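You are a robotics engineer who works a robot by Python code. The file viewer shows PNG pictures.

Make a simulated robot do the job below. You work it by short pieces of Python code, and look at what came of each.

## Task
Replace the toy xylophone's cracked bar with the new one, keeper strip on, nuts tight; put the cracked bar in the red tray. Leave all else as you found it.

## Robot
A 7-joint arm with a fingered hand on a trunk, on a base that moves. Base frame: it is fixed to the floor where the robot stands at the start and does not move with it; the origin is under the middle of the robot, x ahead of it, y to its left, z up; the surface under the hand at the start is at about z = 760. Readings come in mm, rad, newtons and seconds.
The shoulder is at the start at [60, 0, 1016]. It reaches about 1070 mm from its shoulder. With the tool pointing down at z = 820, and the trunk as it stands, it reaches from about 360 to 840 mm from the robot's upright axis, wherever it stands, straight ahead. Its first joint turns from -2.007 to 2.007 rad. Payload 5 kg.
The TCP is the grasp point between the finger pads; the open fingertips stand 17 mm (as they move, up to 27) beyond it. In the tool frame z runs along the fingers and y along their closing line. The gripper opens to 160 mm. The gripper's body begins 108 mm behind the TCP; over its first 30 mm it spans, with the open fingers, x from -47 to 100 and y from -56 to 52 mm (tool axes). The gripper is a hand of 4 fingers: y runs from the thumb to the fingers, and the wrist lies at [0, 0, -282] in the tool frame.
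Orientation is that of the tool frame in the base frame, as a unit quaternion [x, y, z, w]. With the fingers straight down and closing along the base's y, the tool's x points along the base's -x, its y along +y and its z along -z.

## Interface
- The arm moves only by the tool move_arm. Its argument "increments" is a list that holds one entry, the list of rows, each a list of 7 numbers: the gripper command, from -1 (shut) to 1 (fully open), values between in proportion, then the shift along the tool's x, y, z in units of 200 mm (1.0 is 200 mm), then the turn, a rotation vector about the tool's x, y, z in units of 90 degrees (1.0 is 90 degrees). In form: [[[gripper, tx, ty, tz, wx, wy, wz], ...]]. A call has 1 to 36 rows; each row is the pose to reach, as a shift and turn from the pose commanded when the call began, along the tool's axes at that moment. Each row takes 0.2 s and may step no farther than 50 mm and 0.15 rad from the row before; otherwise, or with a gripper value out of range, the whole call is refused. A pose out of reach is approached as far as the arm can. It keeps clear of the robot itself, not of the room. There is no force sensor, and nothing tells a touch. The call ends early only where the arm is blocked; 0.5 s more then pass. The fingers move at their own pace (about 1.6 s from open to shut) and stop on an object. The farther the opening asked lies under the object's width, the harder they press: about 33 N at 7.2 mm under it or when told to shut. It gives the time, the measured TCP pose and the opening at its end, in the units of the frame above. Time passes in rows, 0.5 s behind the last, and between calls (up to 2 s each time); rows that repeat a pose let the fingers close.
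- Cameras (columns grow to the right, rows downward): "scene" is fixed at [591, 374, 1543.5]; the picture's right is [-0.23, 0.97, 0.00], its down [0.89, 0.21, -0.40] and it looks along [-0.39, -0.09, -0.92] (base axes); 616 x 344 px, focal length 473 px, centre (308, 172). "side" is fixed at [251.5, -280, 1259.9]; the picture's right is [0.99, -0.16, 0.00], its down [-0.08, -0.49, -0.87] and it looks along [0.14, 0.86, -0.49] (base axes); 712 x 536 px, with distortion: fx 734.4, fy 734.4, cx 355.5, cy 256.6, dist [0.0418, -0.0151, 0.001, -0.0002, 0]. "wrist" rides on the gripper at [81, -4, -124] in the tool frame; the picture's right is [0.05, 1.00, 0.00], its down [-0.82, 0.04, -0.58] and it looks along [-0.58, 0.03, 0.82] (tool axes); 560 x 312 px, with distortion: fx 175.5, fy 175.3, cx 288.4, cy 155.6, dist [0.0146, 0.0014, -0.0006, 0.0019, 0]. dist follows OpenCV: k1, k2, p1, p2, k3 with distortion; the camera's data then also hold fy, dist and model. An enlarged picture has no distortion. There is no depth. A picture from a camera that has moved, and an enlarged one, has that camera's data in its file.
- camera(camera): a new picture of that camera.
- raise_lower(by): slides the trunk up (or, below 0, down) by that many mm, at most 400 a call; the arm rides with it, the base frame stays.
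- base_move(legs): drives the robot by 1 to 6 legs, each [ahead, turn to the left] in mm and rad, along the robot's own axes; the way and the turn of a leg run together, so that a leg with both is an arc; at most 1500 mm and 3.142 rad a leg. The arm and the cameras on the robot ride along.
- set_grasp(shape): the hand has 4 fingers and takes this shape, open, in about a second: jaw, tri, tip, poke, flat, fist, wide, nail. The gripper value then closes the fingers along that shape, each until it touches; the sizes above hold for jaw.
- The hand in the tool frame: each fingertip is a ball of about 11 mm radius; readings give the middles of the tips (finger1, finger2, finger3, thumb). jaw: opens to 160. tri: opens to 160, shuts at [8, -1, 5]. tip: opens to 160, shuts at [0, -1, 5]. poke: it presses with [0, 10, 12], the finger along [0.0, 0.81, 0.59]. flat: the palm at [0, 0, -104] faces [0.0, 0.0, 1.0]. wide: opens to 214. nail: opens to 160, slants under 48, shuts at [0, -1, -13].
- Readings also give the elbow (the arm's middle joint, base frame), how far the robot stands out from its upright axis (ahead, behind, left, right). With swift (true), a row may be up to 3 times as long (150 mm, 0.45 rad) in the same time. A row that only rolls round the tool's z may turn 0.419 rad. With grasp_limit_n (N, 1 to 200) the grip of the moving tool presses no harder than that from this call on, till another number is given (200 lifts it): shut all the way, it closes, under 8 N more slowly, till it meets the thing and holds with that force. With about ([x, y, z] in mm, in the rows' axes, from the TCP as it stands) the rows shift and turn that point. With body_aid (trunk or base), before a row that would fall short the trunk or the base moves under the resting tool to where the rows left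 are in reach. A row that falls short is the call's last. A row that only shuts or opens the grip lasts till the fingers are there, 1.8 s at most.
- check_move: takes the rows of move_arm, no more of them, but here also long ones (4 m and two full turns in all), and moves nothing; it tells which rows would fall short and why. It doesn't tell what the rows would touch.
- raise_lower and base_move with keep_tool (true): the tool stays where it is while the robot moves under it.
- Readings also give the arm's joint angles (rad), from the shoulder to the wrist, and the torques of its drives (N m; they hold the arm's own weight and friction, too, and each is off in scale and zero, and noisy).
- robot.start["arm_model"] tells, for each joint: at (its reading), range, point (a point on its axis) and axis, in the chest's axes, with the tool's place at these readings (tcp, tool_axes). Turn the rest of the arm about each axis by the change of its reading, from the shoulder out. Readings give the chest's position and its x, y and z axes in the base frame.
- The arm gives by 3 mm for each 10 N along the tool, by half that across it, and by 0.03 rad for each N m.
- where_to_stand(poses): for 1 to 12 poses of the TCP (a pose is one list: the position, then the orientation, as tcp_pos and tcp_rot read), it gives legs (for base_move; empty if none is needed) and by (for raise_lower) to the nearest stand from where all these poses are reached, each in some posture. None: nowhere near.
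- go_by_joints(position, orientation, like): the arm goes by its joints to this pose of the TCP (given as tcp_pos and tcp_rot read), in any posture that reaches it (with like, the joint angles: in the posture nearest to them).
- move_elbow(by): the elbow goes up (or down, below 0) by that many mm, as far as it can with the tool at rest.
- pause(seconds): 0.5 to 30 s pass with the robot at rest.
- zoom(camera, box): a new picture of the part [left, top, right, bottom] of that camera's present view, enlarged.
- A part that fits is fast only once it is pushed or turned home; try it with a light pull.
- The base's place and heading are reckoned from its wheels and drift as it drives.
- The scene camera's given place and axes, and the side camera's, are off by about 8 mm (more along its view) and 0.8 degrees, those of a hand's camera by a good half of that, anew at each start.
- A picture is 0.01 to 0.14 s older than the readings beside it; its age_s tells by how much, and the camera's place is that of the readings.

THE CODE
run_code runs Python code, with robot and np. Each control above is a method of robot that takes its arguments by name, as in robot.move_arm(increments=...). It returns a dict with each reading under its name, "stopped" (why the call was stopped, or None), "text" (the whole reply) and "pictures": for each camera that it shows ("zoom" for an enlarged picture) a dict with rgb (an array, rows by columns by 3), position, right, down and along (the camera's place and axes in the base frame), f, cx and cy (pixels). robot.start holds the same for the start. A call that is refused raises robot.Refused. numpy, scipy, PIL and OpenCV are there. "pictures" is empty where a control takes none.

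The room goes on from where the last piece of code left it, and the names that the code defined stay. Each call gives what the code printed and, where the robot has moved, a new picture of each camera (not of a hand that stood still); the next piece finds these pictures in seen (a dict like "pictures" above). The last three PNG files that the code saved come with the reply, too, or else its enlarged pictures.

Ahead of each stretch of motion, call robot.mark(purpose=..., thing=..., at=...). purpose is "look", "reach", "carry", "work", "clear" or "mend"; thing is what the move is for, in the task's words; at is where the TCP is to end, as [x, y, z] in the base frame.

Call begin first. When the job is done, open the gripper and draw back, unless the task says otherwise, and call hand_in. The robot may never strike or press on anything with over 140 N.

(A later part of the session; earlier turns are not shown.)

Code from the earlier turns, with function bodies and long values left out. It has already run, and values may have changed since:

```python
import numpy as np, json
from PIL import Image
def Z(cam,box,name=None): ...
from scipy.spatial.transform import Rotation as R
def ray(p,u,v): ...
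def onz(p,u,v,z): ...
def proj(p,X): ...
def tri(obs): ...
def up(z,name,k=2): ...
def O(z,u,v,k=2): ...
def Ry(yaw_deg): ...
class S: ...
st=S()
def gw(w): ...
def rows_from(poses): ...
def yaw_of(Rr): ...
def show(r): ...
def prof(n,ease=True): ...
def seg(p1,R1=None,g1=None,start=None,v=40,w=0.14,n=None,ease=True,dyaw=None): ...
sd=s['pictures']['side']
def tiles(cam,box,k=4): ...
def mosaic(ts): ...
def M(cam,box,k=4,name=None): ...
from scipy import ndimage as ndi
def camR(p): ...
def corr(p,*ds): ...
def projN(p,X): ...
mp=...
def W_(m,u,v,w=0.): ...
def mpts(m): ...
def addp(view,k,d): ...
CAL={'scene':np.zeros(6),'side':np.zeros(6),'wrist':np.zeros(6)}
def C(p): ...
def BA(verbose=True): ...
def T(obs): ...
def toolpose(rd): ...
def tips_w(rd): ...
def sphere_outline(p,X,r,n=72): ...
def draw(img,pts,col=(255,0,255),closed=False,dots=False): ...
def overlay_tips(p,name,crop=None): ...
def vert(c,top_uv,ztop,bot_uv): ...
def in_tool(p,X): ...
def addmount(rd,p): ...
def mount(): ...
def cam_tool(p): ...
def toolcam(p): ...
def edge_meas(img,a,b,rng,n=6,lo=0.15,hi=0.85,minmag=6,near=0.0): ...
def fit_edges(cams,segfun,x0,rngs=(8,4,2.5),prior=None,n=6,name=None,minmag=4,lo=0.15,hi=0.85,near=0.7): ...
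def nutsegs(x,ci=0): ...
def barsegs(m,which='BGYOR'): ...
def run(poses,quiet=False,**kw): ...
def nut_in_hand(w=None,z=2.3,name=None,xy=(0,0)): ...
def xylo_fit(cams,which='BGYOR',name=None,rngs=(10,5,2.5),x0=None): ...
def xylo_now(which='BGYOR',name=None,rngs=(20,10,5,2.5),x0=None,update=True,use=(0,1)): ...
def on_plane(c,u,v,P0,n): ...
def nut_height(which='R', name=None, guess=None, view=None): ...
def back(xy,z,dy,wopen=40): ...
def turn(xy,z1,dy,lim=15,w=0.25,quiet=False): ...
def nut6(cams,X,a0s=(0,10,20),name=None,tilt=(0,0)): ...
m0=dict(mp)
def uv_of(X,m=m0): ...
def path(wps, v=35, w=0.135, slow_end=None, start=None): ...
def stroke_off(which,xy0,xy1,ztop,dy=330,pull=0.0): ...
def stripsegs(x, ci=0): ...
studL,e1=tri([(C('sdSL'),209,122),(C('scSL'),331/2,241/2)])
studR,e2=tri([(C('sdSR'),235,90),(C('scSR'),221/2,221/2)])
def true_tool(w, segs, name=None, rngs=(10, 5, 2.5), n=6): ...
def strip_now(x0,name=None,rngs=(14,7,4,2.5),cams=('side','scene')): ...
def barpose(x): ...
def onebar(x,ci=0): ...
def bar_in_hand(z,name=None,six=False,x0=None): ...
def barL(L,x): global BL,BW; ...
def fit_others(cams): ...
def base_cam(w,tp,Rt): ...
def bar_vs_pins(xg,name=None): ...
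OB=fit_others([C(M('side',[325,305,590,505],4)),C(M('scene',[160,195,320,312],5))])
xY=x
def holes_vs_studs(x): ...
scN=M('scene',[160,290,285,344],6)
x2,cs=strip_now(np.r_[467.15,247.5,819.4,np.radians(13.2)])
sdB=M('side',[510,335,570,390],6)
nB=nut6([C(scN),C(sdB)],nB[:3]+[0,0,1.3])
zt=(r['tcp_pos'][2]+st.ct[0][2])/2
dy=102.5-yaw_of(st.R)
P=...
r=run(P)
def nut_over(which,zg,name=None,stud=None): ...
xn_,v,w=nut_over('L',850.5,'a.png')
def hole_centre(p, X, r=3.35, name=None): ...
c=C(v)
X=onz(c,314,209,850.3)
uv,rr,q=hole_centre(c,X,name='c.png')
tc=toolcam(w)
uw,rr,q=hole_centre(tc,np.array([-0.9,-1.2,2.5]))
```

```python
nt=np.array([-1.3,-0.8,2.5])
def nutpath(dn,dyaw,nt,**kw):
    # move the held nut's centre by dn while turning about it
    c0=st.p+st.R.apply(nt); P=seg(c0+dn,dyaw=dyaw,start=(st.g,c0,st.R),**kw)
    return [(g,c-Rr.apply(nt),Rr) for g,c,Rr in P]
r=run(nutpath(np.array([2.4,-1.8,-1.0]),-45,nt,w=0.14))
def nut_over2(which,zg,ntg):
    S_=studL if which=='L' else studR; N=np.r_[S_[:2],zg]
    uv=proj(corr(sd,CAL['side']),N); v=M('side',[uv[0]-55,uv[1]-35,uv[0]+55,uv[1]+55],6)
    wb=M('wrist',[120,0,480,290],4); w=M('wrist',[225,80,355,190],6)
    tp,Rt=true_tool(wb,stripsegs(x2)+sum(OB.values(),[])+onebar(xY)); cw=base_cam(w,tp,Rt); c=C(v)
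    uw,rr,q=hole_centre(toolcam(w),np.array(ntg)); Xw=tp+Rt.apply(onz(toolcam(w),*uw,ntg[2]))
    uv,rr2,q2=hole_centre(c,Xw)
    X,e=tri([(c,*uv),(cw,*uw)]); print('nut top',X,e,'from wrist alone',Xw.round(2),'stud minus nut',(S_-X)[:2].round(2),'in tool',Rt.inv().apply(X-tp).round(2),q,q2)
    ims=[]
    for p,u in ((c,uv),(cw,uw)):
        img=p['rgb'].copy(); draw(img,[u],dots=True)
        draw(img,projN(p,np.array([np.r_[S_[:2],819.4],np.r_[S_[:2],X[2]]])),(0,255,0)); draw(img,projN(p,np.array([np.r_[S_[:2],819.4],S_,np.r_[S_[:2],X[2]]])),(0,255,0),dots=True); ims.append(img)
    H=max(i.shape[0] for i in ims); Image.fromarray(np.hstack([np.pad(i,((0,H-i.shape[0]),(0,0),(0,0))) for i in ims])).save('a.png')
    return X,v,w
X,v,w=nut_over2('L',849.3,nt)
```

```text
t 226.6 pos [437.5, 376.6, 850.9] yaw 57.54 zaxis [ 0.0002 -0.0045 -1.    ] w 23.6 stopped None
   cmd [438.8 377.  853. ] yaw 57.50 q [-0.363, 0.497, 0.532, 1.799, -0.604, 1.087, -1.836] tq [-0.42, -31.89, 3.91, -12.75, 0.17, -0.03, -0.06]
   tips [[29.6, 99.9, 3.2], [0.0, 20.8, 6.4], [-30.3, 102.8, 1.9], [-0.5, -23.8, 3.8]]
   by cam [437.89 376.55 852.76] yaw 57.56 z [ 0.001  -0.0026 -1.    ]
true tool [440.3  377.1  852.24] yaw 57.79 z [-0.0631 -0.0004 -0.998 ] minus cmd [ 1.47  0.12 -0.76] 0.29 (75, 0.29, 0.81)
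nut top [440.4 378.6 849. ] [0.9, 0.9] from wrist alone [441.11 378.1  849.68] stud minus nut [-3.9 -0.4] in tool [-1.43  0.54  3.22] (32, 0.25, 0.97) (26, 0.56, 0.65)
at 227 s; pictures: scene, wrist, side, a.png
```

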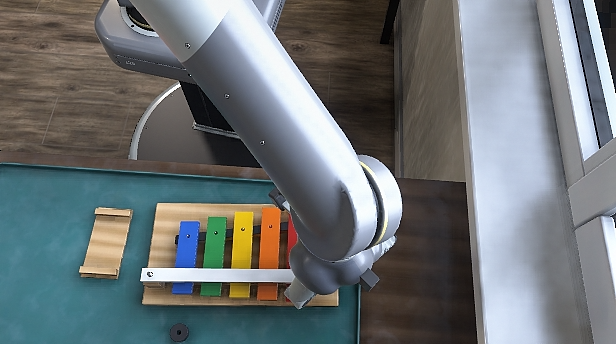

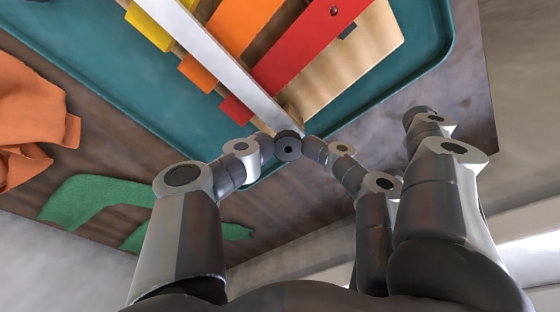

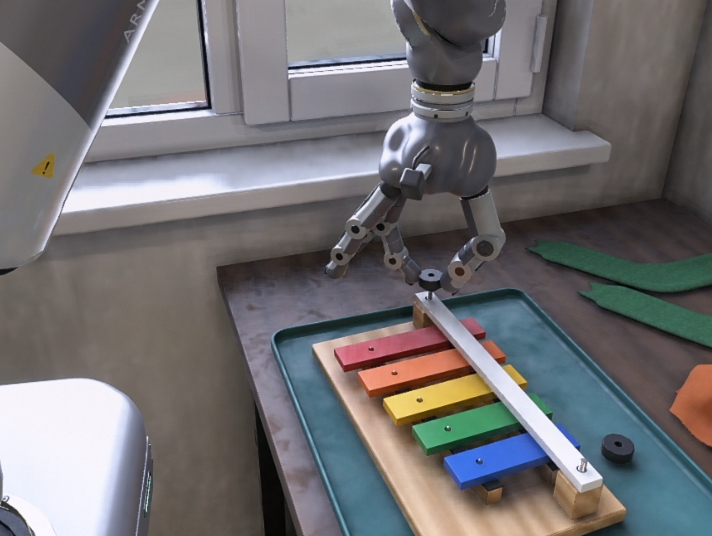

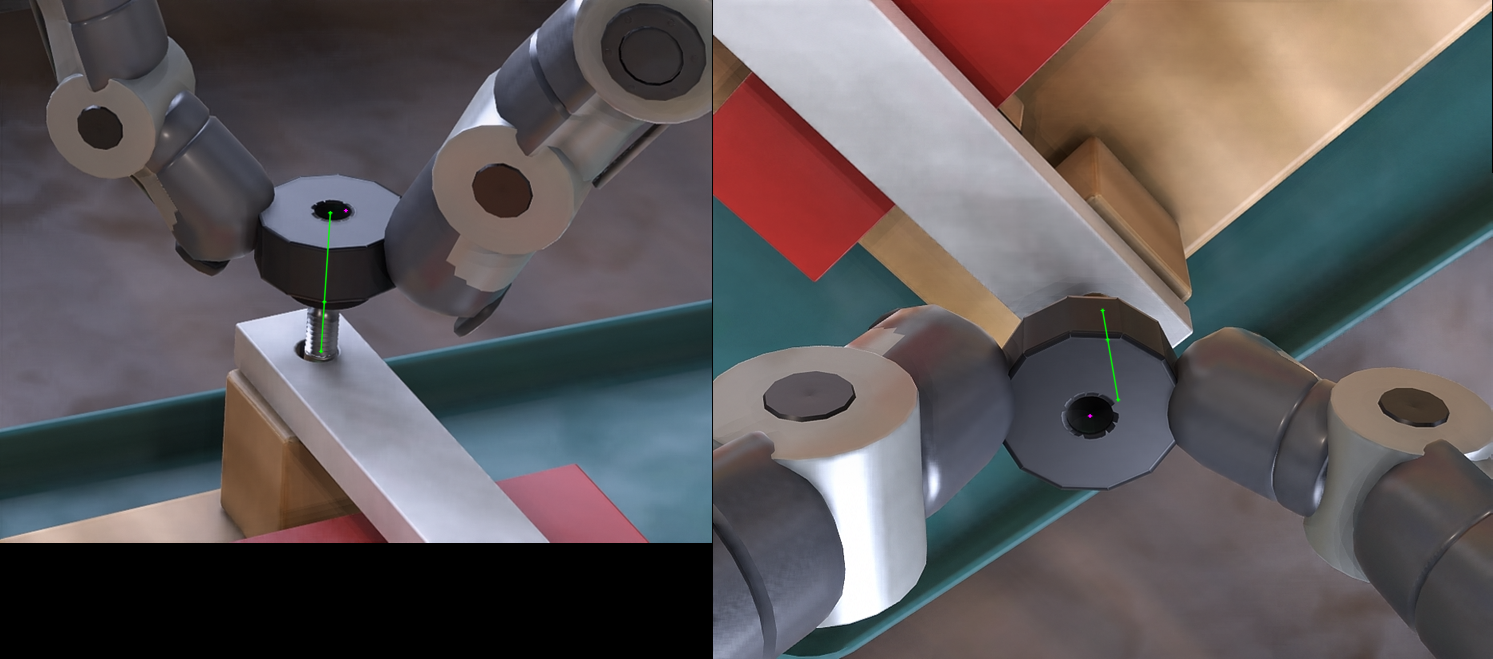

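```python
def true_tool(w,segs,name=None,rngs=(10,6,4,2.5),n=6):
    c=C(w); tp,Rt=cam_tool(w); segs=np.array(segs)
    def sf(x,ci): return (R.from_rotvec([0,0,x[3]]).apply(segs.reshape(-1,3)-tp)+tp+x[:3]).reshape(-1,2,3)
    best=None
    for d0 in ([0,0,0],[1,0,0],[-1,0,0],[0,1,0],[0,-1,0],[0,0,1],[0,0,-1]):
        x,q=fit_edges([c],sf,[*d0,0],rngs=rngs,n=n,prior=[2,2,2,.006])
        if best is None or q[0]*q[2]>best[1][0]*best[1][2]: best=(x,q)
    x,q=fit_edges([c],sf,best[0],rngs=(2.5,),n=n,prior=[2,2,2,.006],name=name)
    Ri=R.from_rotvec([0,0,x[3]]).inv(); p=tp-Ri.apply(x[:3]); Rn=Ri*Rt
    print('true tool',p.round(2),'yaw %.2f'%yaw_of(Rn),'minus cmd',(p-st.p).round(2),'%.2f'%(yaw_of(Rn)-yaw_of(st.R)),q)
    return p,Rn
def nut_over2(which,zg,ntg):
    S_=studL if which=='L' else studR; N=np.r_[S_[:2],zg]
    uv=proj(corr(sd,CAL['side']),N); v=M('side',[uv[0]-55,uv[1]-35,uv[0]+55,uv[1]+55],6)
    wb=M('wrist',[120,0,480,290],4); w=M('wrist',[225,80,355,190],6)
    tp,Rt=true_tool(wb,stripsegs(x2)+sum(OB.values(),[])+onebar(xY),name='b.png'); cw=base_cam(w,tp,Rt); c=C(v)
    uw,rr,q=hole_centre(toolcam(w),np.array(ntg)); Xw=tp+Rt.apply(onz(toolcam(w),*uw,ntg[2]))
    u0=projN(c,Xw)[0]; g=ndi.gaussian_filter(v['rgb'].astype(float).sum(2),5); yy,xx=np.mgrid[:g.shape[0],:g.shape[1]]
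    g[np.hypot(xx-u0[0],yy-u0[1])>22]=1e9; j,i=np.unravel_index(g.argmin(),g.shape)
    uv,rr2,q2=hole_centre(c,onz(c,i+.5,j+.5,Xw[2]))
    X,e=tri([(c,*uv),(cw,*uw)]); print('nut top',X,e,'from wrist alone',Xw.round(2),'stud minus nut',(S_-X)[:2].round(2),'in tool',Rt.inv().apply(X-tp).round(2),q,q2)
    ims=[]
    for p,u in ((c,uv),(cw,uw)):
        img=p['rgb'].copy(); draw(img,[u],dots=True)
        draw(img,projN(p,np.array([np.r_[S_[:2],819.4],np.r_[S_[:2],X[2]]])),(0,255,0)); draw(img,projN(p,np.array([np.r_[S_[:2],819.4],S_,np.r_[S_[:2],X[2]]])),(0,255,0),dots=True); ims.append(img)
    H=max(i.shape[0] for i in ims); Image.fromarray(np.hstack([np.pad(i,((0,H-i.shape[0]),(0,0),(0,0))) for i in ims])).save('a.png')
    return X,v,w
X,v,w=nut_over2('L',849.3,nt)
```

```text
true tool [436.31 377.62 851.4 ] yaw 57.61 minus cmd [-2.52  0.65 -1.6 ] 0.11 (113, 0.25, 0.96)
nut top [437.  378.3 849.5] [0.1, 0.1] from wrist alone [437.29 378.6  848.9 ] stud minus nut [-0.5 -0.1] in tool [-0.95 -0.22  1.9 ] (32, 0.24, 0.97) (32, 0.25, 0.97)
at 227 s; pictures: b.png, a.png
```

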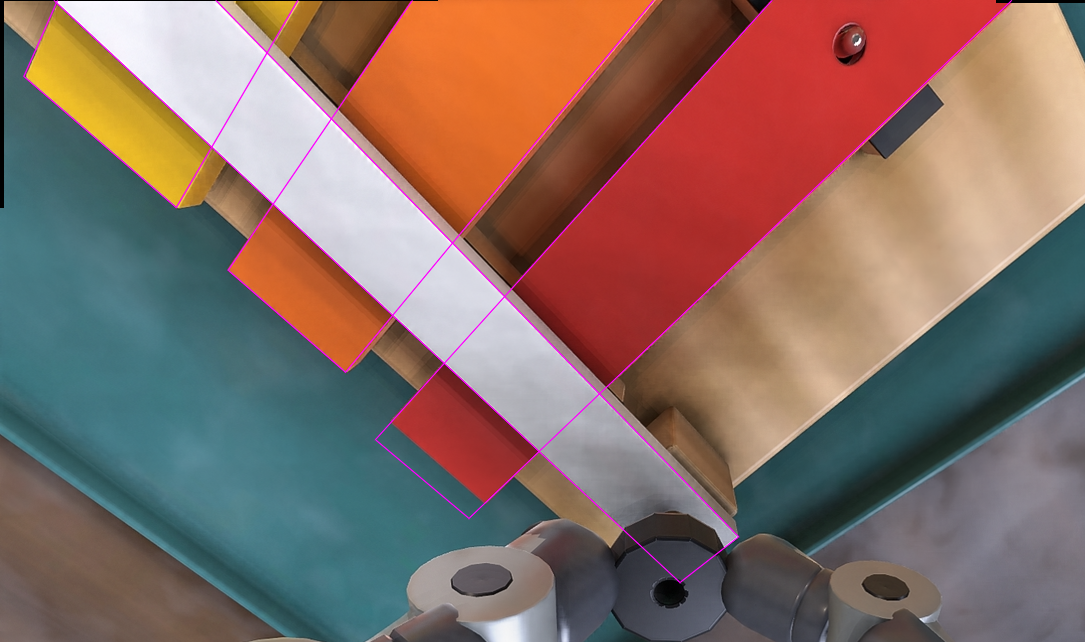

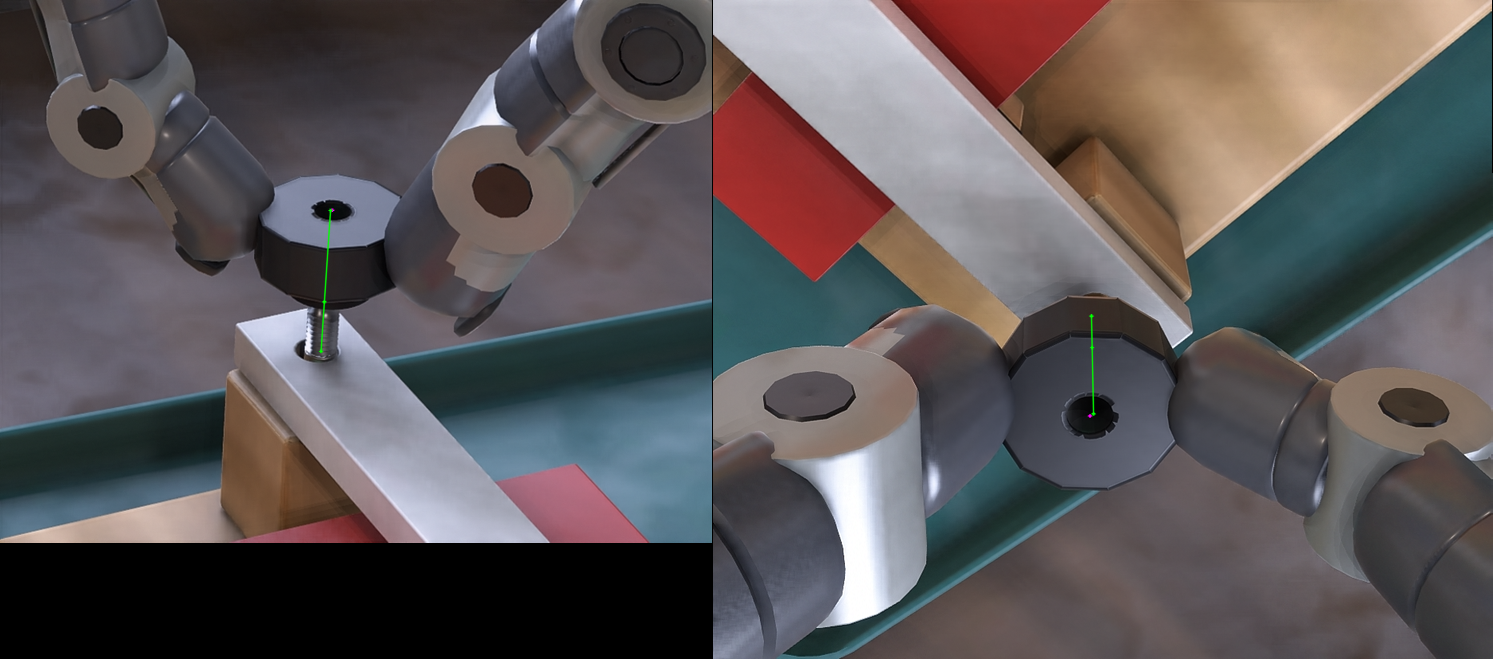

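```python
print({k:round(mp[k],2) for k in mp if k.startswith('du')})
def fit_others(cams):
    out={}
    for i,n in enumerate('BGYOR'):
        if n=='Y': continue
        L=mp['L']+(i-2)*mp['dL']; c0=W_(mp,mp['du%d'%i],(i-2)*mp['pitch'])
        x,q=fit_edges(cams,lambda x,ci:barL(L,x),[c0[0],c0[1],mp['yaw']],rngs=(8,4,2.5),n=5); out[n]=barL(L,x); print(n,uv_of(x,mp),round(np.degrees(x[2]),2),q)
    return out
OB=fit_others([C('sdAll'),C('scAll')])
X,v,w=nut_over2('L',849.3,[-1,-0.3,1.9])
robot.mark(purpose='work',thing='left nut',at=[436.5,378.2,840])
d=(studL-X)[:2]*0.8
P=seg(st.p+[*d,-2],n=1); P+=seg(st.p+[*d,-7],start=P[-1],v=1.7,ease=False)
r=run(P)
X,v,w=nut_over2('L',842.5,[-1,-0.3,1.9])
```

```text
{'du0': 5.13, 'du1': 2.5, 'du2': -0.0, 'du3': -2.46, 'du4': -4.93}
B [  5.2 -87.3] 13.37 (80, 0.26, 0.93)
G [  2.5 -43.7] 13.41 (80, 0.49, 0.94)
O [-2.3 43.7] 12.94 (80, 0.28, 0.8)
R [-4.8 87.5] 12.78 (80, 0.48, 0.9)
true tool [436.32 377.63 851.4 ] yaw 57.61 minus cmd [-2.51  0.65 -1.6 ] 0.11 (118, 0.26, 0.96)
nut top [437.1 378.9 849.1] [0.1, 0.1] from wrist alone [437.13 378.67 849.49] stud minus nut [-0.6 -0.7] in tool [-1.5   0.03  2.29] (32, 0.27, 0.78) (32, 0.25, 0.97)
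t 227.7 pos [437.0, 376.6, 845.3] yaw 57.49 zaxis [ 0.001  -0.0018 -1.    ] w 23.6 stopped None
   cmd [438.3 376.4 846. ] yaw 57.50 q [-0.365, 0.508, 0.531, 1.806, -0.606, 1.07, -1.827] tq [-0.08, -32.38, 3.4, -12.95, -0.03, 0.0, -0.07]
   tips [[29.6, 99.9, 3.2], [0.0, 20.8, 6.4], [-30.3, 102.8, 1.9], [-0.5, -23.8, 3.8]]
   by cam [438.36 376.29 845.21] yaw 57.59 z [-0.0003 -0.0025 -1.    ]
true tool [435.96 377.23 844.31] yaw 57.72 minus cmd [-2.39  0.82 -1.69] 0.22 (117, 0.26, 0.91)
nut top [436.8 378.7 841.9] [0.0, 0.0] from wrist alone [436.68 378.36 842.41] stud minus nut [-0.3 -0.5] in tool [-1.69  0.08  2.41] (32, 0.47, 0.78) (32, 0.28, 0.97)
at 228 s; pictures: scene, wrist, side, b.png, a.png
```

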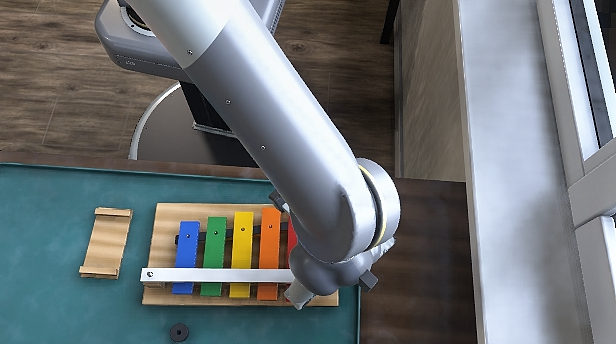

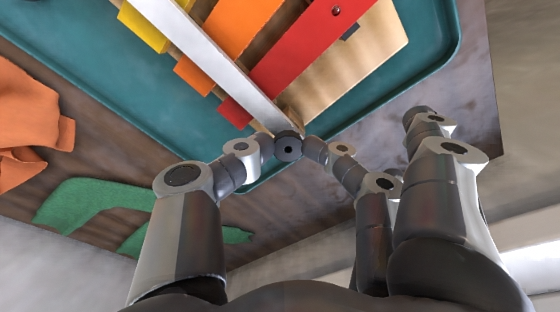

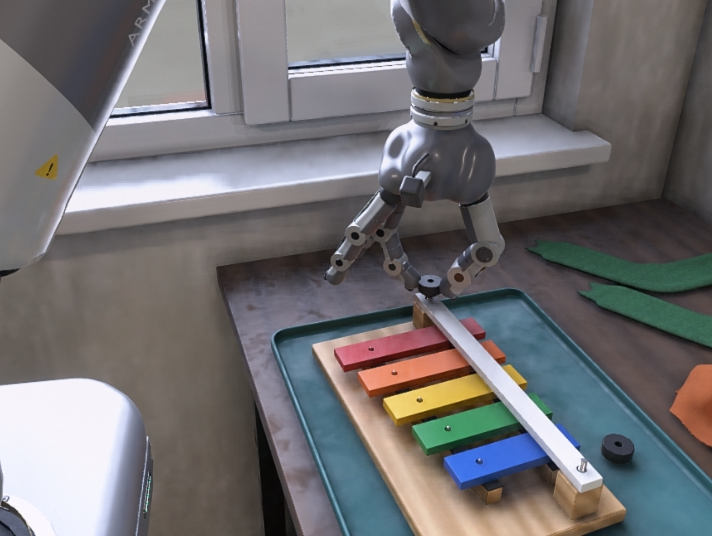

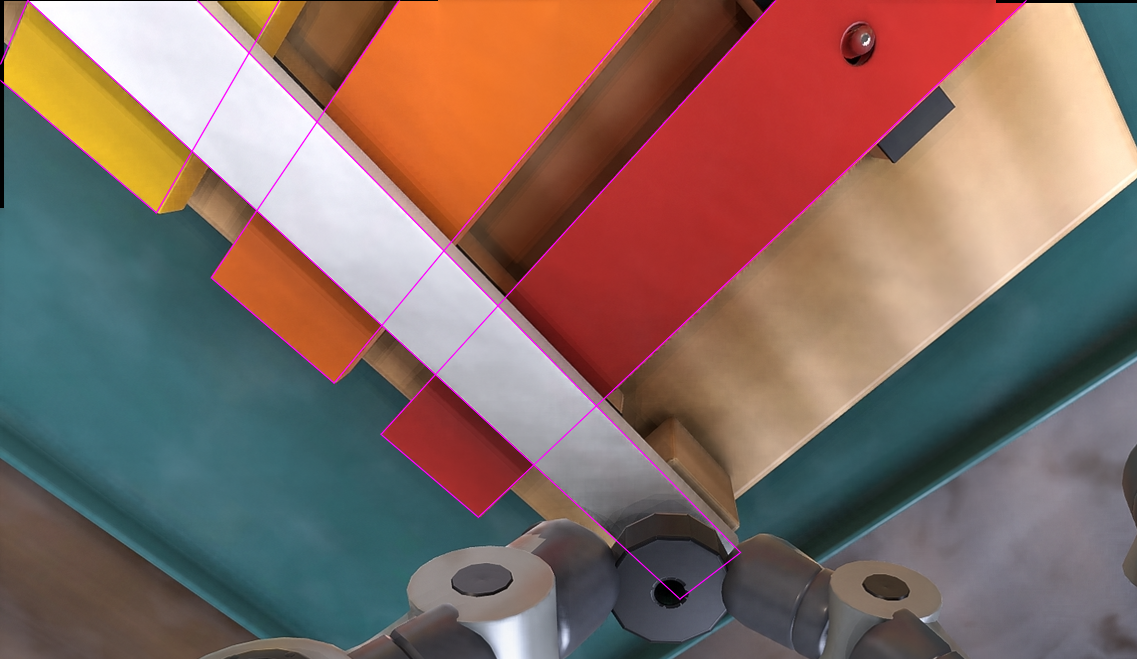

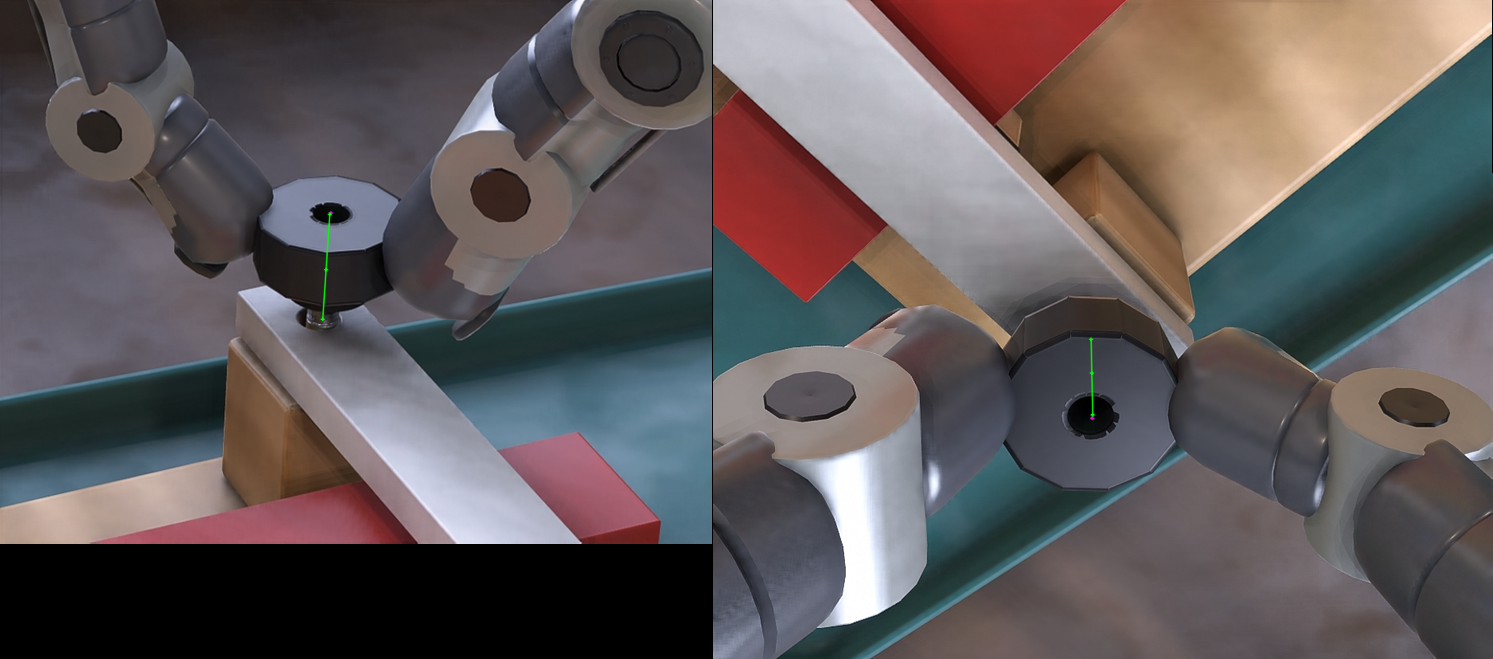

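```python
nt=np.array([-1.5,0.0,2.3])
r=run(seg(st.p+[-0.2,-0.3,-3.0],n=3),quiet=True)
X,v,w=nut_over2('L',839.7,nt)
P=nutpath(np.array([0,0,-0.9]),-285,nt,w=0.22)
try: r=run(P)
except robot.Refused as e:
    print(e)
x=nut_in_hand(z=2.0,xy=(-1.5,0),name='c.png')
_=xylo_now(rngs=(10,5,2.5),use=(0,)); x,v=nut_height('L',guess=839); Image.fromarray(v['rgb']).save('b.png')
```

```text
true tool [435.51 377.21 842.31] yaw 57.81 minus cmd [-2.64  1.1  -0.69] 0.31 (115, 0.26, 0.95)
nut top [436.5 378.2 839.9] [0.1, 0.1] from wrist alone [436.37 378.12 840.  ] stud minus nut [0. 0.] in tool [-1.37 -0.31  2.4 ] (32, 0.13, 1.0) (32, 0.36, 0.91)
t 233.9 pos [438.8, 376.5, 842.6] yaw 132.35 zaxis [-0.0016 -0.0037 -1.    ] w 23.4 stopped None
   cmd [440.  376.3 842.1] yaw 132.50 q [-1.211, 0.518, -0.543, 1.803, 0.042, 1.07, 2.637] tq [0.48, -31.23, -6.08, -11.78, -0.48, 0.3, -0.08]
   tips [[29.6, 99.9, 3.2], [0.0, 20.8, 6.4], [-30.3, 102.8, 1.9], [-0.5, -23.8, 3.8]]
   by cam [439.6  375.36 842.08] yaw 132.20 z [-0.004  -0.0027 -1.    ]
nut in hand [-5.56 -0.5   8.63] at z [-1.27 -0.78  2.  ] ang 14.2 (29, 0.03, 1.0)
toy [430.16 238.4 ] yaw 13.66 vs start [-2.09  1.65] 3.27 (143, 0.52, 0.8)
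  studs [498.02 115.69 835.83] [437.47 378.35 835.83]
nut L top z 839.08 vertex ang 27.8 du -1.24 (21, 0.26, 1.0)
at 234 s; pictures: scene, wrist, side, a.png, c.png, b.png
```

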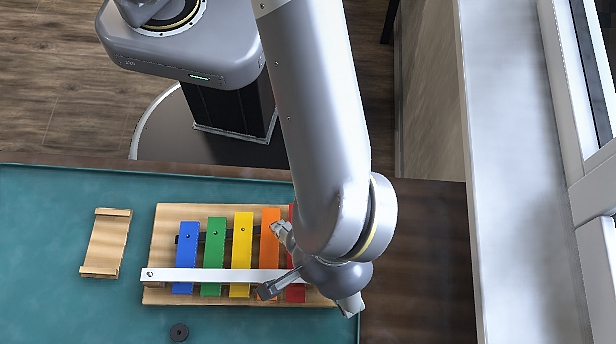

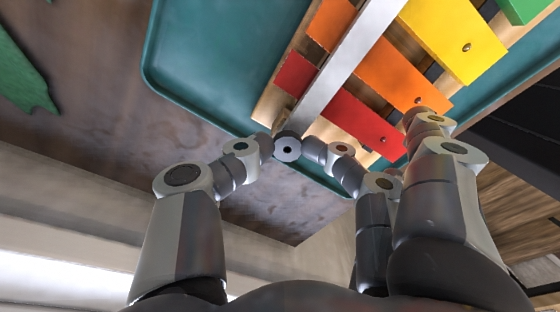

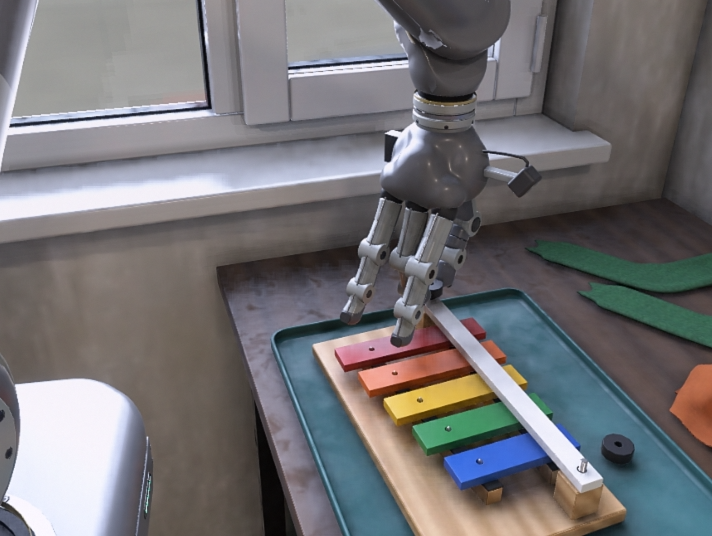

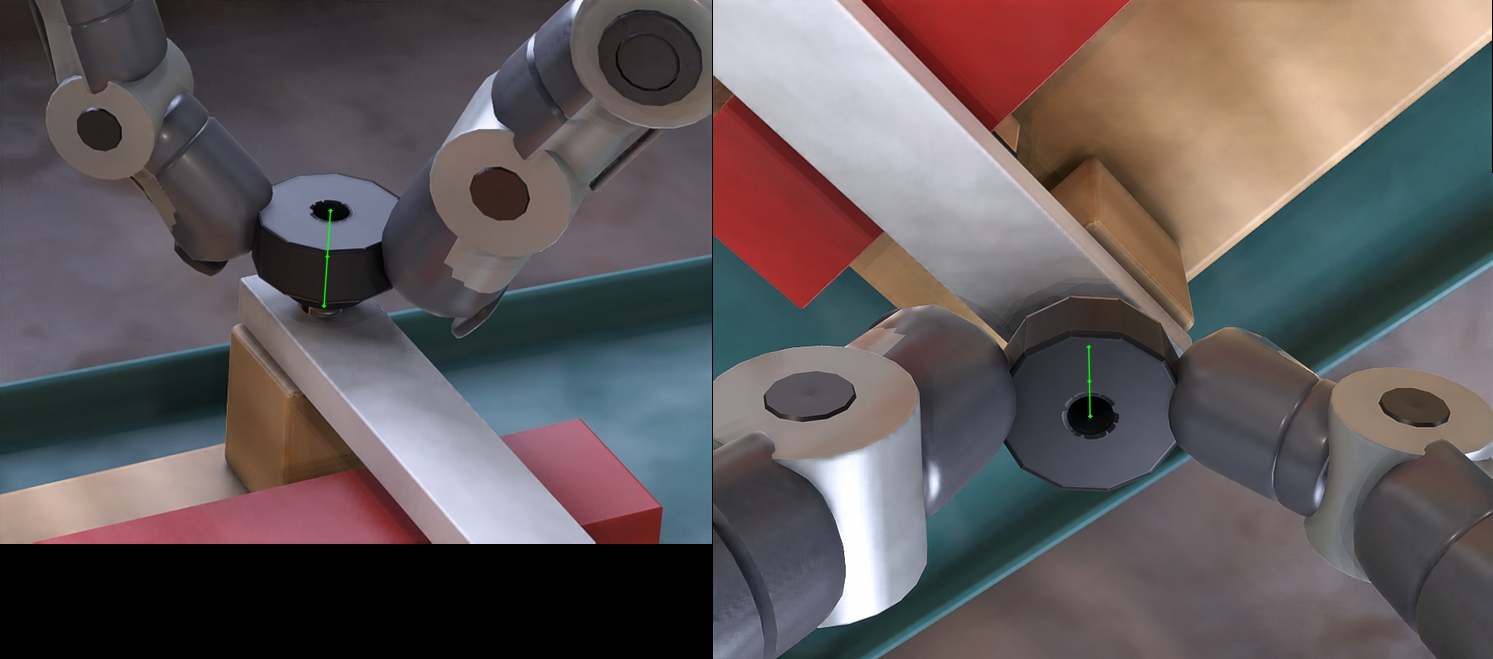

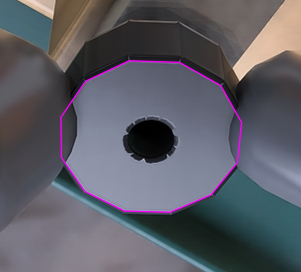

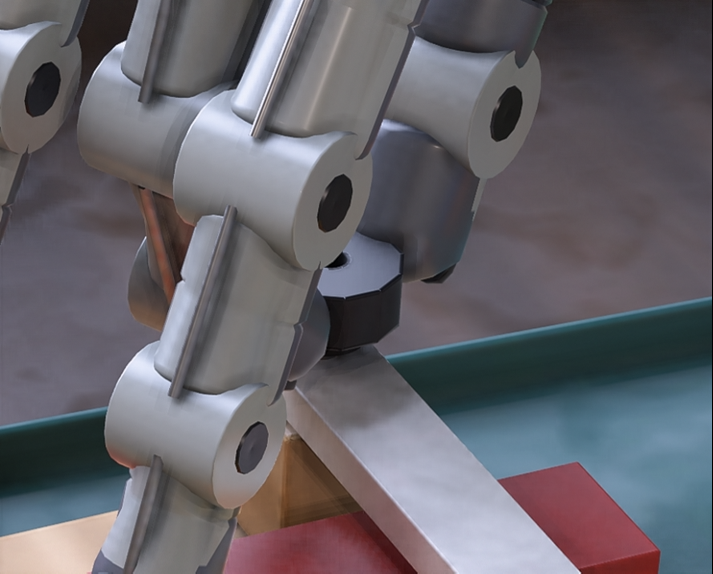

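```python
XY_L=np.array([439.3,377.4]); degL=285
back(XY_L,842.5,330); x=nut_in_hand(z=2.4)
x,v=nut_height('L',guess=839); Image.fromarray(v['rgb']).save('b.png')
X,v,w=nut_over2('L',839.1,[0,0,2.4])
```

```text
nut in hand [-3.55 -0.75  8.36] at z [ 0.23 -0.99  2.4 ] ang 16.9 (36, 0.08, 1.0)
nut L top z 838.33 vertex ang 28.2 du -0.21 (36, 0.38, 0.81)
true tool [435.61 378.06 841.02] yaw 103.05 minus cmd [-3.69  0.66 -1.48] 0.55 (111, 0.26, 0.82)
nut top [436.5 377.7 839.4] [0.1, 0.1] from wrist alone [436.35 378.19 838.62] stud minus nut [0.  0.5] in tool [ 0.54 -0.78  1.62] (32, 0.56, 0.72) (32, 0.31, 0.84)
at 239 s; pictures: scene, wrist, side, b.png, a.png
```

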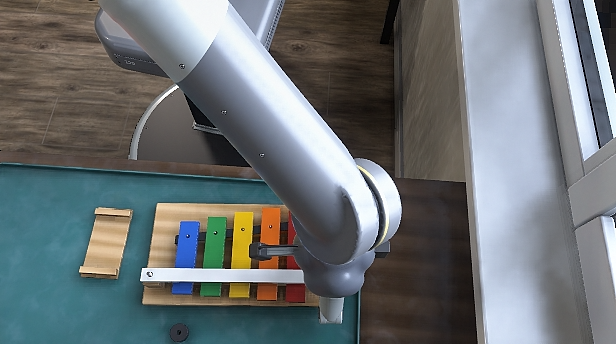

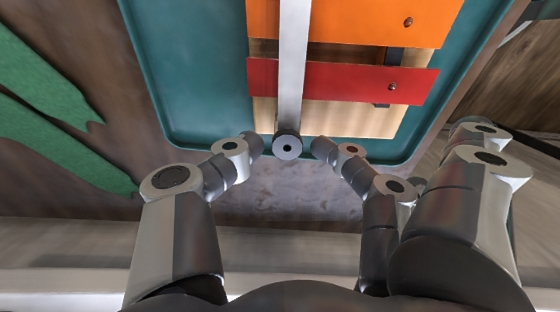

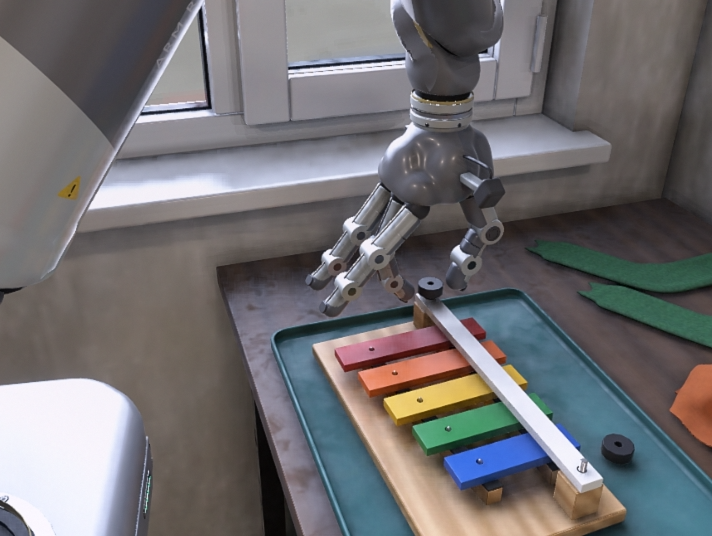

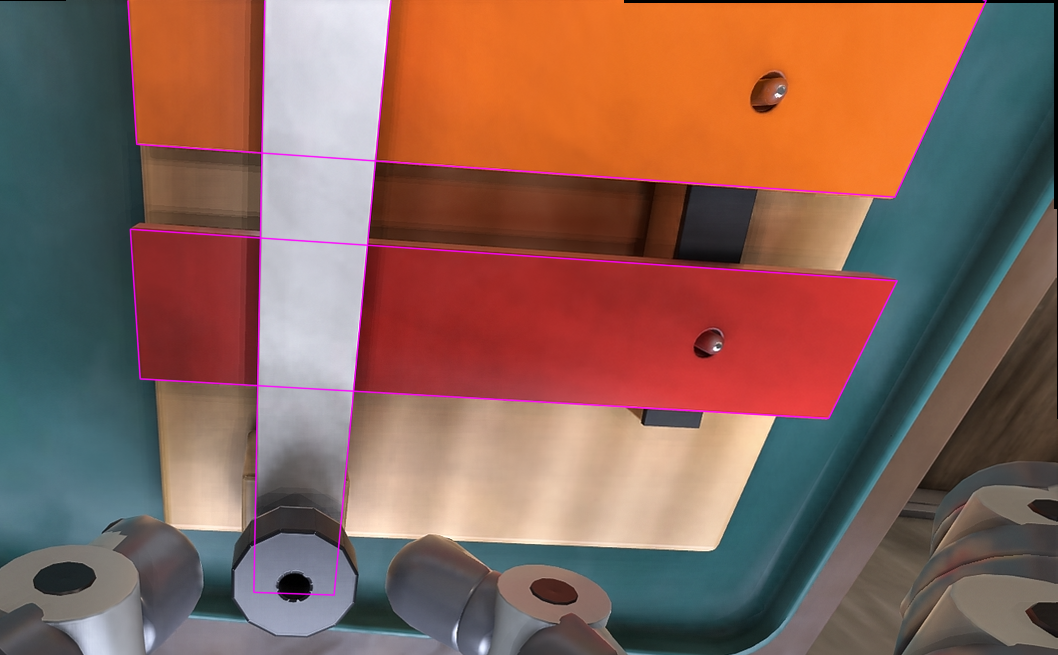

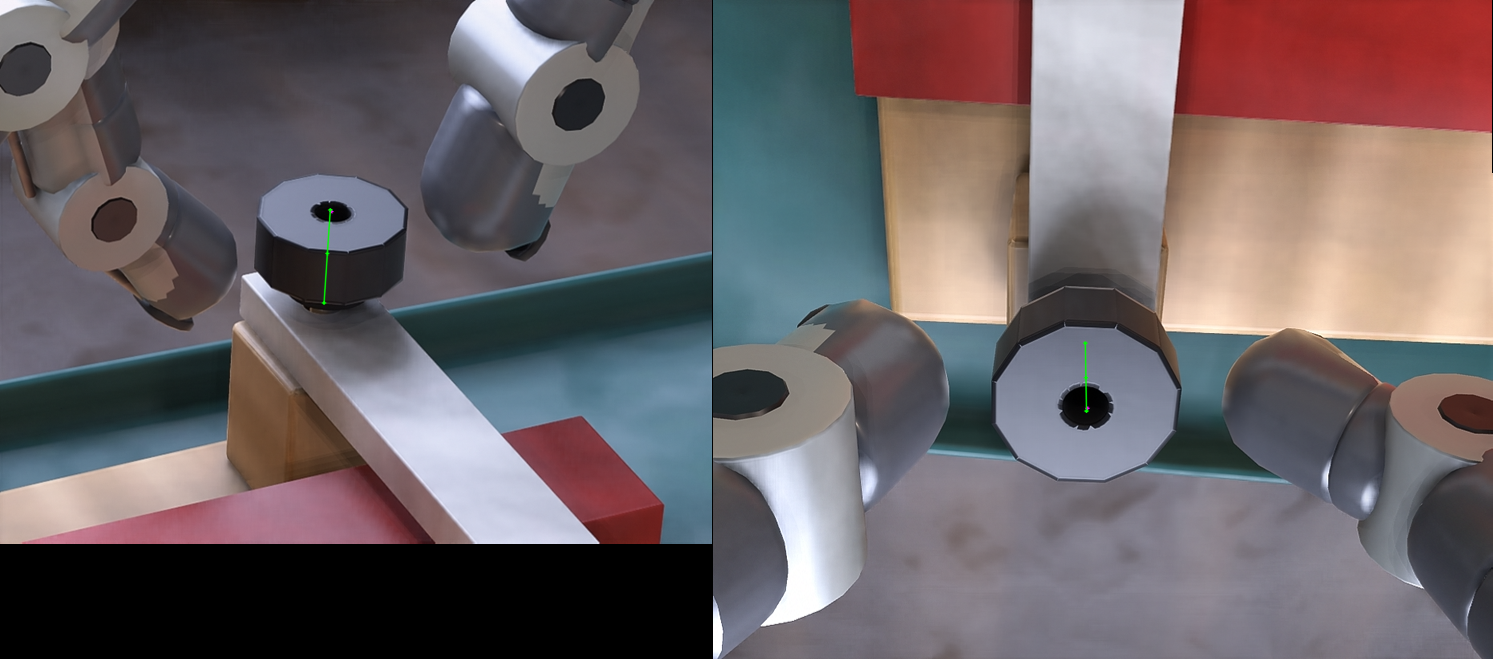

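```python
def hz(which,zg,name=None):
    # height of the nut's top from its hole in the side view, on the stud's axis (stud re-found from the toy)
    S_=mpts(mp)['nut'+which]; N=np.r_[S_[:2],zg]
    uv=proj(corr(sd,CAL['side']),N); v=M('side',[uv[0]-55,uv[1]-35,uv[0]+55,uv[1]+55],6); c=C(v)
    u0=projN(c,N)[0]; g=ndi.gaussian_filter(v['rgb'].astype(float).sum(2),5); yy,xx=np.mgrid[:g.shape[0],:g.shape[1]]
    g[np.hypot(xx-u0[0],yy-u0[1])>16]=1e9; j,i=np.unravel_index(g.argmin(),g.shape)
    uv,rr,q=hole_centre(c,onz(c,i+.5,j+.5,zg)); o,d=ray(c,*uv); t=((N-o)[:2]@d[:2])/(d[:2]@d[:2]); X=o+t*d
    if name: Image.fromarray(v['rgb']).save(name)
    print('nut',which,'top by hole %.2f'%X[2],q); return X[2]
def hz_ref(c,N):
    uv,rr,q=hole_centre(c,N); o,d=ray(c,*uv); t=((N-o)[:2]@d[:2])/(d[:2]@d[:2]); return (o+t*d)[2]
print('start heights',hz_ref(C('zs2'),mpts(m0)['nutL']),hz_ref(C('zs1'),mpts(m0)['nutR']))
_=xylo_now(rngs=(10,5,2.5),use=(0,)); z=hz('L',839)
XY_L=np.array([439.8,377.5])
for i in range(3):
    z1=max(st.p[2]-0.92,841.2)
    r=turn(XY_L,z1,-330,quiet=True); degL+=330
    print('end',r['tcp_pos'],r['gripper_width'],'tq',r['joint torques'][-1],'lag %.2f'%(yaw_of(st.ct[1])-yaw_of(st.R))); x=nut_in_hand(z=3)
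    ok=r['gripper_width']>22 and abs(x[1])<2.5
    back(XY_L,max(z1,841.2),330); x=nut_in_hand(z=3)
    _=xylo_now(rngs=(10,5,2.5),use=(0,)); zn=hz('L',z-0.9,'b.png'); print('DROP %.2f'%(z-zn),degL); ok=ok and abs(z-zn-0.92)<0.5; z=zn
    if not ok: break
```

```text
start heights 835.7877763842157 835.8968814884497
toy [430.17 238.34] yaw 13.65 vs start [-2.08  1.59] 3.27 (144, 0.54, 0.79)
  studs [498.01 115.63 835.83] [437.5  378.29 835.83]
nut L top by hole 838.83 (32, 0.36, 0.91)
end [439.5, 377.8, 839.9] 23.8 tq -0.03 lag -0.06
nut in hand [-4.15 -0.3   8.27] at z [-0.79 -0.53  3.  ] ang 13.4 (29, 0.04, 1.0)
nut in hand [-3.81  0.21  8.17] at z [-0.52 -0.04  3.  ] ang 13.7 (36, 0.05, 1.0)
toy [430.54 237.8 ] yaw 13.48 vs start [-1.71  1.05] 3.09 (144, 0.53, 0.81)
  studs [498.   114.88 835.83] [438.3  377.72 835.83]
nut L top by hole 837.86 (32, 0.36, 0.81)
DROP 0.97 615
end [439.7, 377.2, 840.5] 24.4 tq -0.07 lag 0.30
nut in hand [-3.83 -0.28  8.6 ] at z [-0.28 -0.53  3.  ] ang 12.6 (29, 0.06, 1.0)
nut in hand [-4.29  0.06  9.3 ] at z [-0.28 -0.24  3.  ] ang 12.5 (36, 0.05, 1.0)
toy [430.48 237.94] yaw 13.49 vs start [-1.77  1.19] 3.11 (144, 0.52, 0.76)
  studs [497.98 115.04 835.83] [438.2  377.87 835.83]
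nut L top by hole 836.99 (32, 0.28, 0.84)
DROP 0.87 945
end [439.3, 377.9, 839.9] 24.5 tq -0.05 lag -0.04
nut in hand [-4.   -0.22  9.21] at z [-0.07 -0.49  3.  ] ang 11.9 (29, 0.08, 1.0)
nut in hand [-3.5  -0.26  9.47] at z [ 0.57 -0.55  3.  ] ang 12.2 (36, 0.0, 1.0)
toy [430.45 237.95] yaw 13.51 vs start [-1.8  1.2] 3.12 (144, 0.51, 0.75)
  studs [497.99 115.06 835.83] [438.13 377.88 835.83]
nut L top by hole 836.07 (32, 0.42, 0.84)
DROP 0.92 1275
at 273 s; pictures: scene, wrist, side, b.png
```

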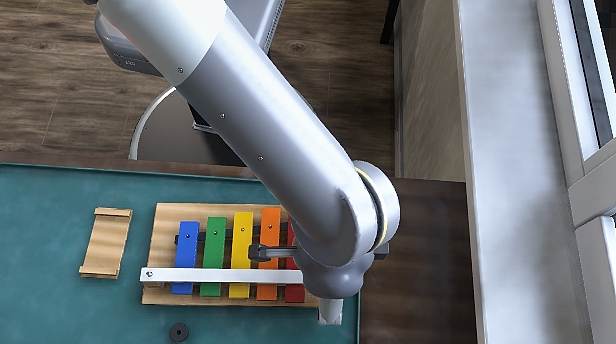

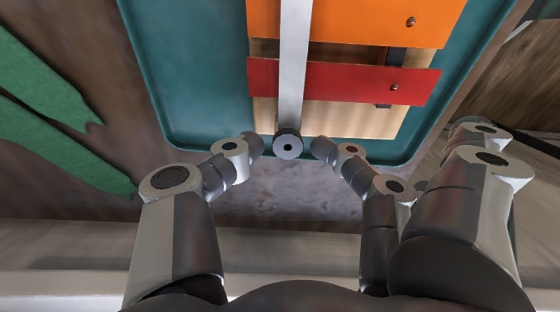

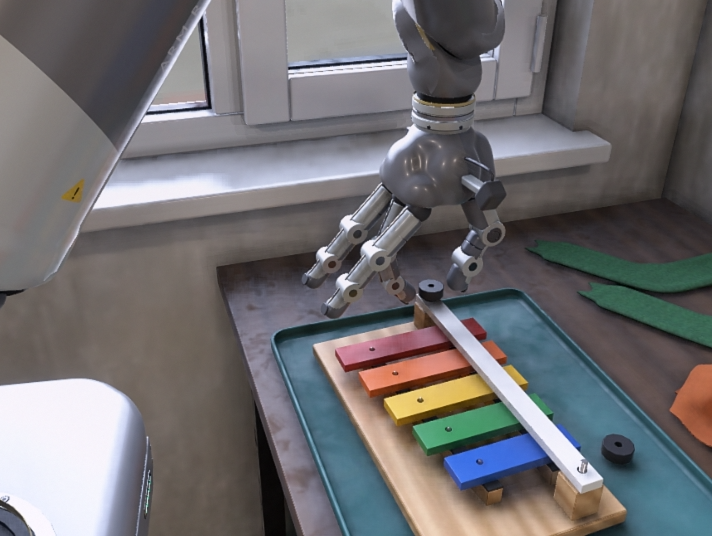

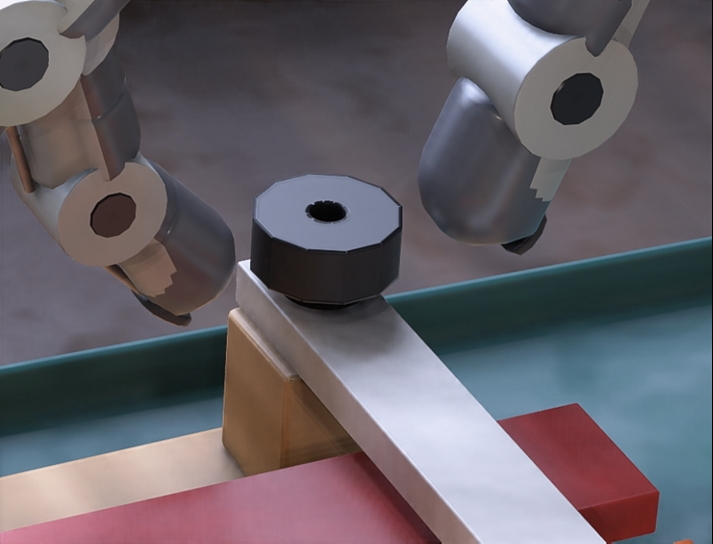

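```python
def angle_in_hand(z):
    w=M('wrist',[240,115,335,180],6); x=nut_in_hand(w,z=z); return np.degrees(x[3])%30,x
def tighten(xy,z,step,nmax,lim,tq_stop=0.3,first=True):
    global degT
    for i in range(nmax):
        P=([(gw(18),st.p,st.R)] if (i==0 and first) else [])
        P+=seg([*xy,z],dyaw=-step,w=0.11,start=P[-1] if P else None,ease=False)
        r=run(P,grasp_limit_n=lim,quiet=True); degT+=step
        lag=(yaw_of(st.ct[1])-yaw_of(st.R)+180)%360-180
        print('deg',degT,'yaw %.1f'%yaw_of(st.R),'tq',r['joint torques'][-1],'lag %.2f'%lag,'w',r['gripper_width'],'z',r['tcp_pos'][2],end='  ')
        a,x=angle_in_hand(4)
        if r['joint torques'][-1]>tq_stop or abs(a-15)>5 or r['gripper_width']<22: break
    return r
degT=0
r=run([(gw(40),np.r_[XY_L,841.0],R.from_rotvec([0,0,np.radians(2.5)])*st.R)],quiet=True)
r=tighten(XY_L,841.0,50,1,20,0.1)
if r['joint torques'][-1]<0.1: r=tighten(XY_L,841.0,25,6,20,0.1,first=False)
_=xylo_now(rngs=(10,5,2.5),use=(0,)); zn=hz('L',835.9,'b.png')
```

```text
deg 50 yaw 55.0 tq -0.02 lag -0.24 w 24.3 z 839.8  nut in hand [-1.6  -0.21  6.83] at z [ 0.17 -0.34  4.  ] ang 14.4 (26, 0.19, 0.96)
deg 75 yaw 30.0 tq 0.0 lag 0.11 w 24.3 z 839.8  nut in hand [ 0.55 -0.55  4.14] at z [ 0.64 -0.56  4.  ] ang 12.9 (27, 0.3, 0.93)
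deg 100 yaw 5.0 tq -0.03 lag -0.17 w 24.3 z 839.8  nut in hand [ 0.5  -0.49  4.27] at z [ 0.67 -0.5   4.  ] ang 13.7 (27, 0.22, 0.93)
deg 125 yaw -20.0 tq -0.04 lag 0.01 w 24.3 z 839.7  nut in hand [ 0.51 -0.51  4.12] at z [ 0.58 -0.52  4.  ] ang 12.9 (27, 0.28, 0.96)
deg 150 yaw -45.0 tq -0.06 lag -0.12 w 24.2 z 839.6  nut in hand [ 0.6  -0.53  3.77] at z [ 0.45 -0.52  4.  ] ang 12.8 (27, 0.25, 0.96)
deg 175 yaw -70.0 tq -0.04 lag -0.03 w 24.2 z 839.6  nut in hand [-0.65 -0.37  5.44] at z [ 0.25 -0.43  4.  ] ang 14.1 (27, 0.3, 1.0)
deg 200 yaw -95.0 tq 0.0 lag -0.18 w 24.2 z 839.8  nut in hand [-1.65 -0.6   7.32] at z [ 0.42 -0.74  4.  ] ang 12.5 (28, 0.39, 0.89)
toy [430.46 238.  ] yaw 13.51 vs start [-1.79  1.25] 3.12 (144, 0.54, 0.77)
  studs [497.99 115.11 835.83] [438.14 377.93 835.83]
nut L top by hole 835.45 (32, 0.26, 0.88)
at 283 s; pictures: scene, wrist, side, b.png
```

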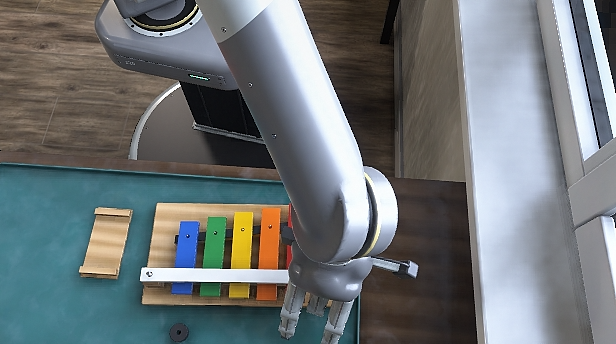

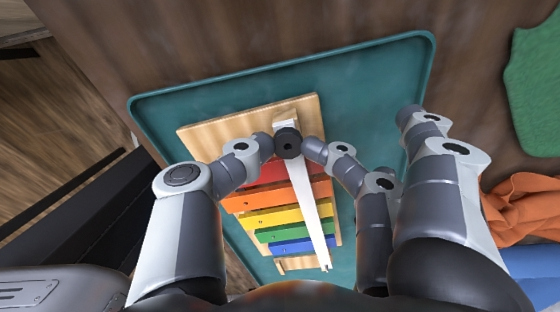

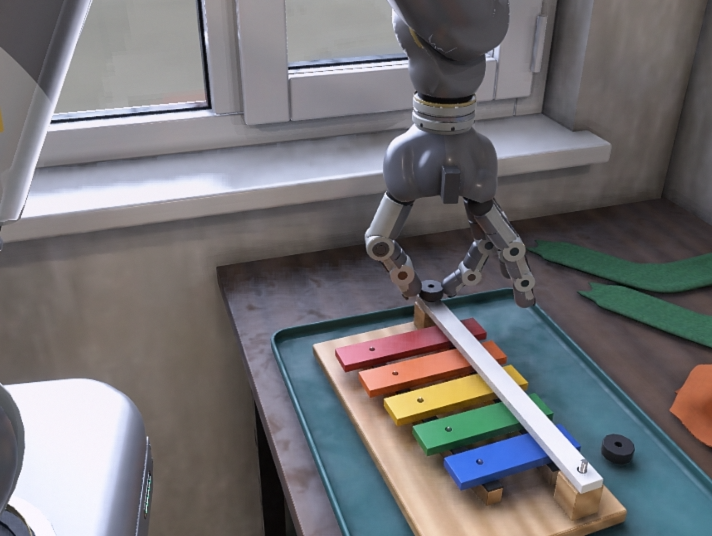

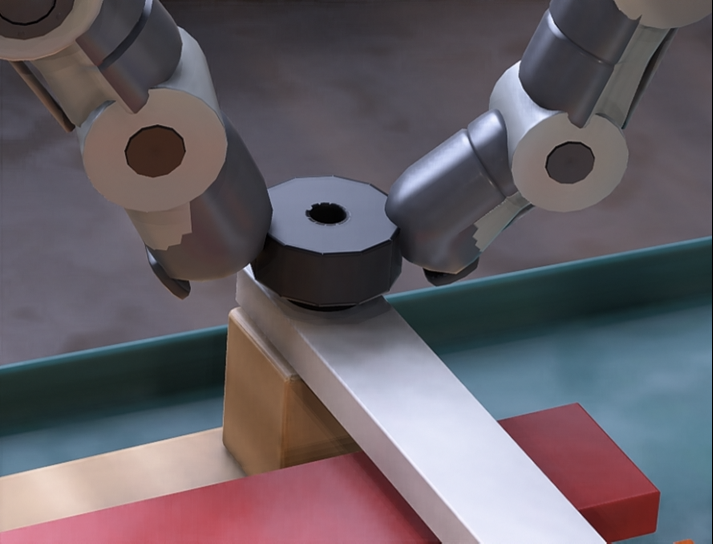

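```python
r=tighten(XY_L,841.0,20,5,20,0.08,first=False)
_=xylo_now(rngs=(10,5,2.5),use=(0,)); zn=hz('L',835.4,'b.png')
```

```text
deg 220 yaw -115.0 tq 0.09 lag -0.06 w 24.2 z 839.5  nut in hand [-1.83 -0.41  6.91] at z [-0.   -0.54  4.  ] ang 11.3 (28, 0.3, 0.93)
toy [430.51 238.05] yaw 13.49 vs start [-1.75  1.3 ] 3.10 (144, 0.61, 0.7)
  studs [498.   115.14 835.83] [438.24 377.98 835.83]
nut L top by hole 835.43 (32, 0.35, 0.84)
at 284 s; pictures: scene, wrist, side, b.png
```

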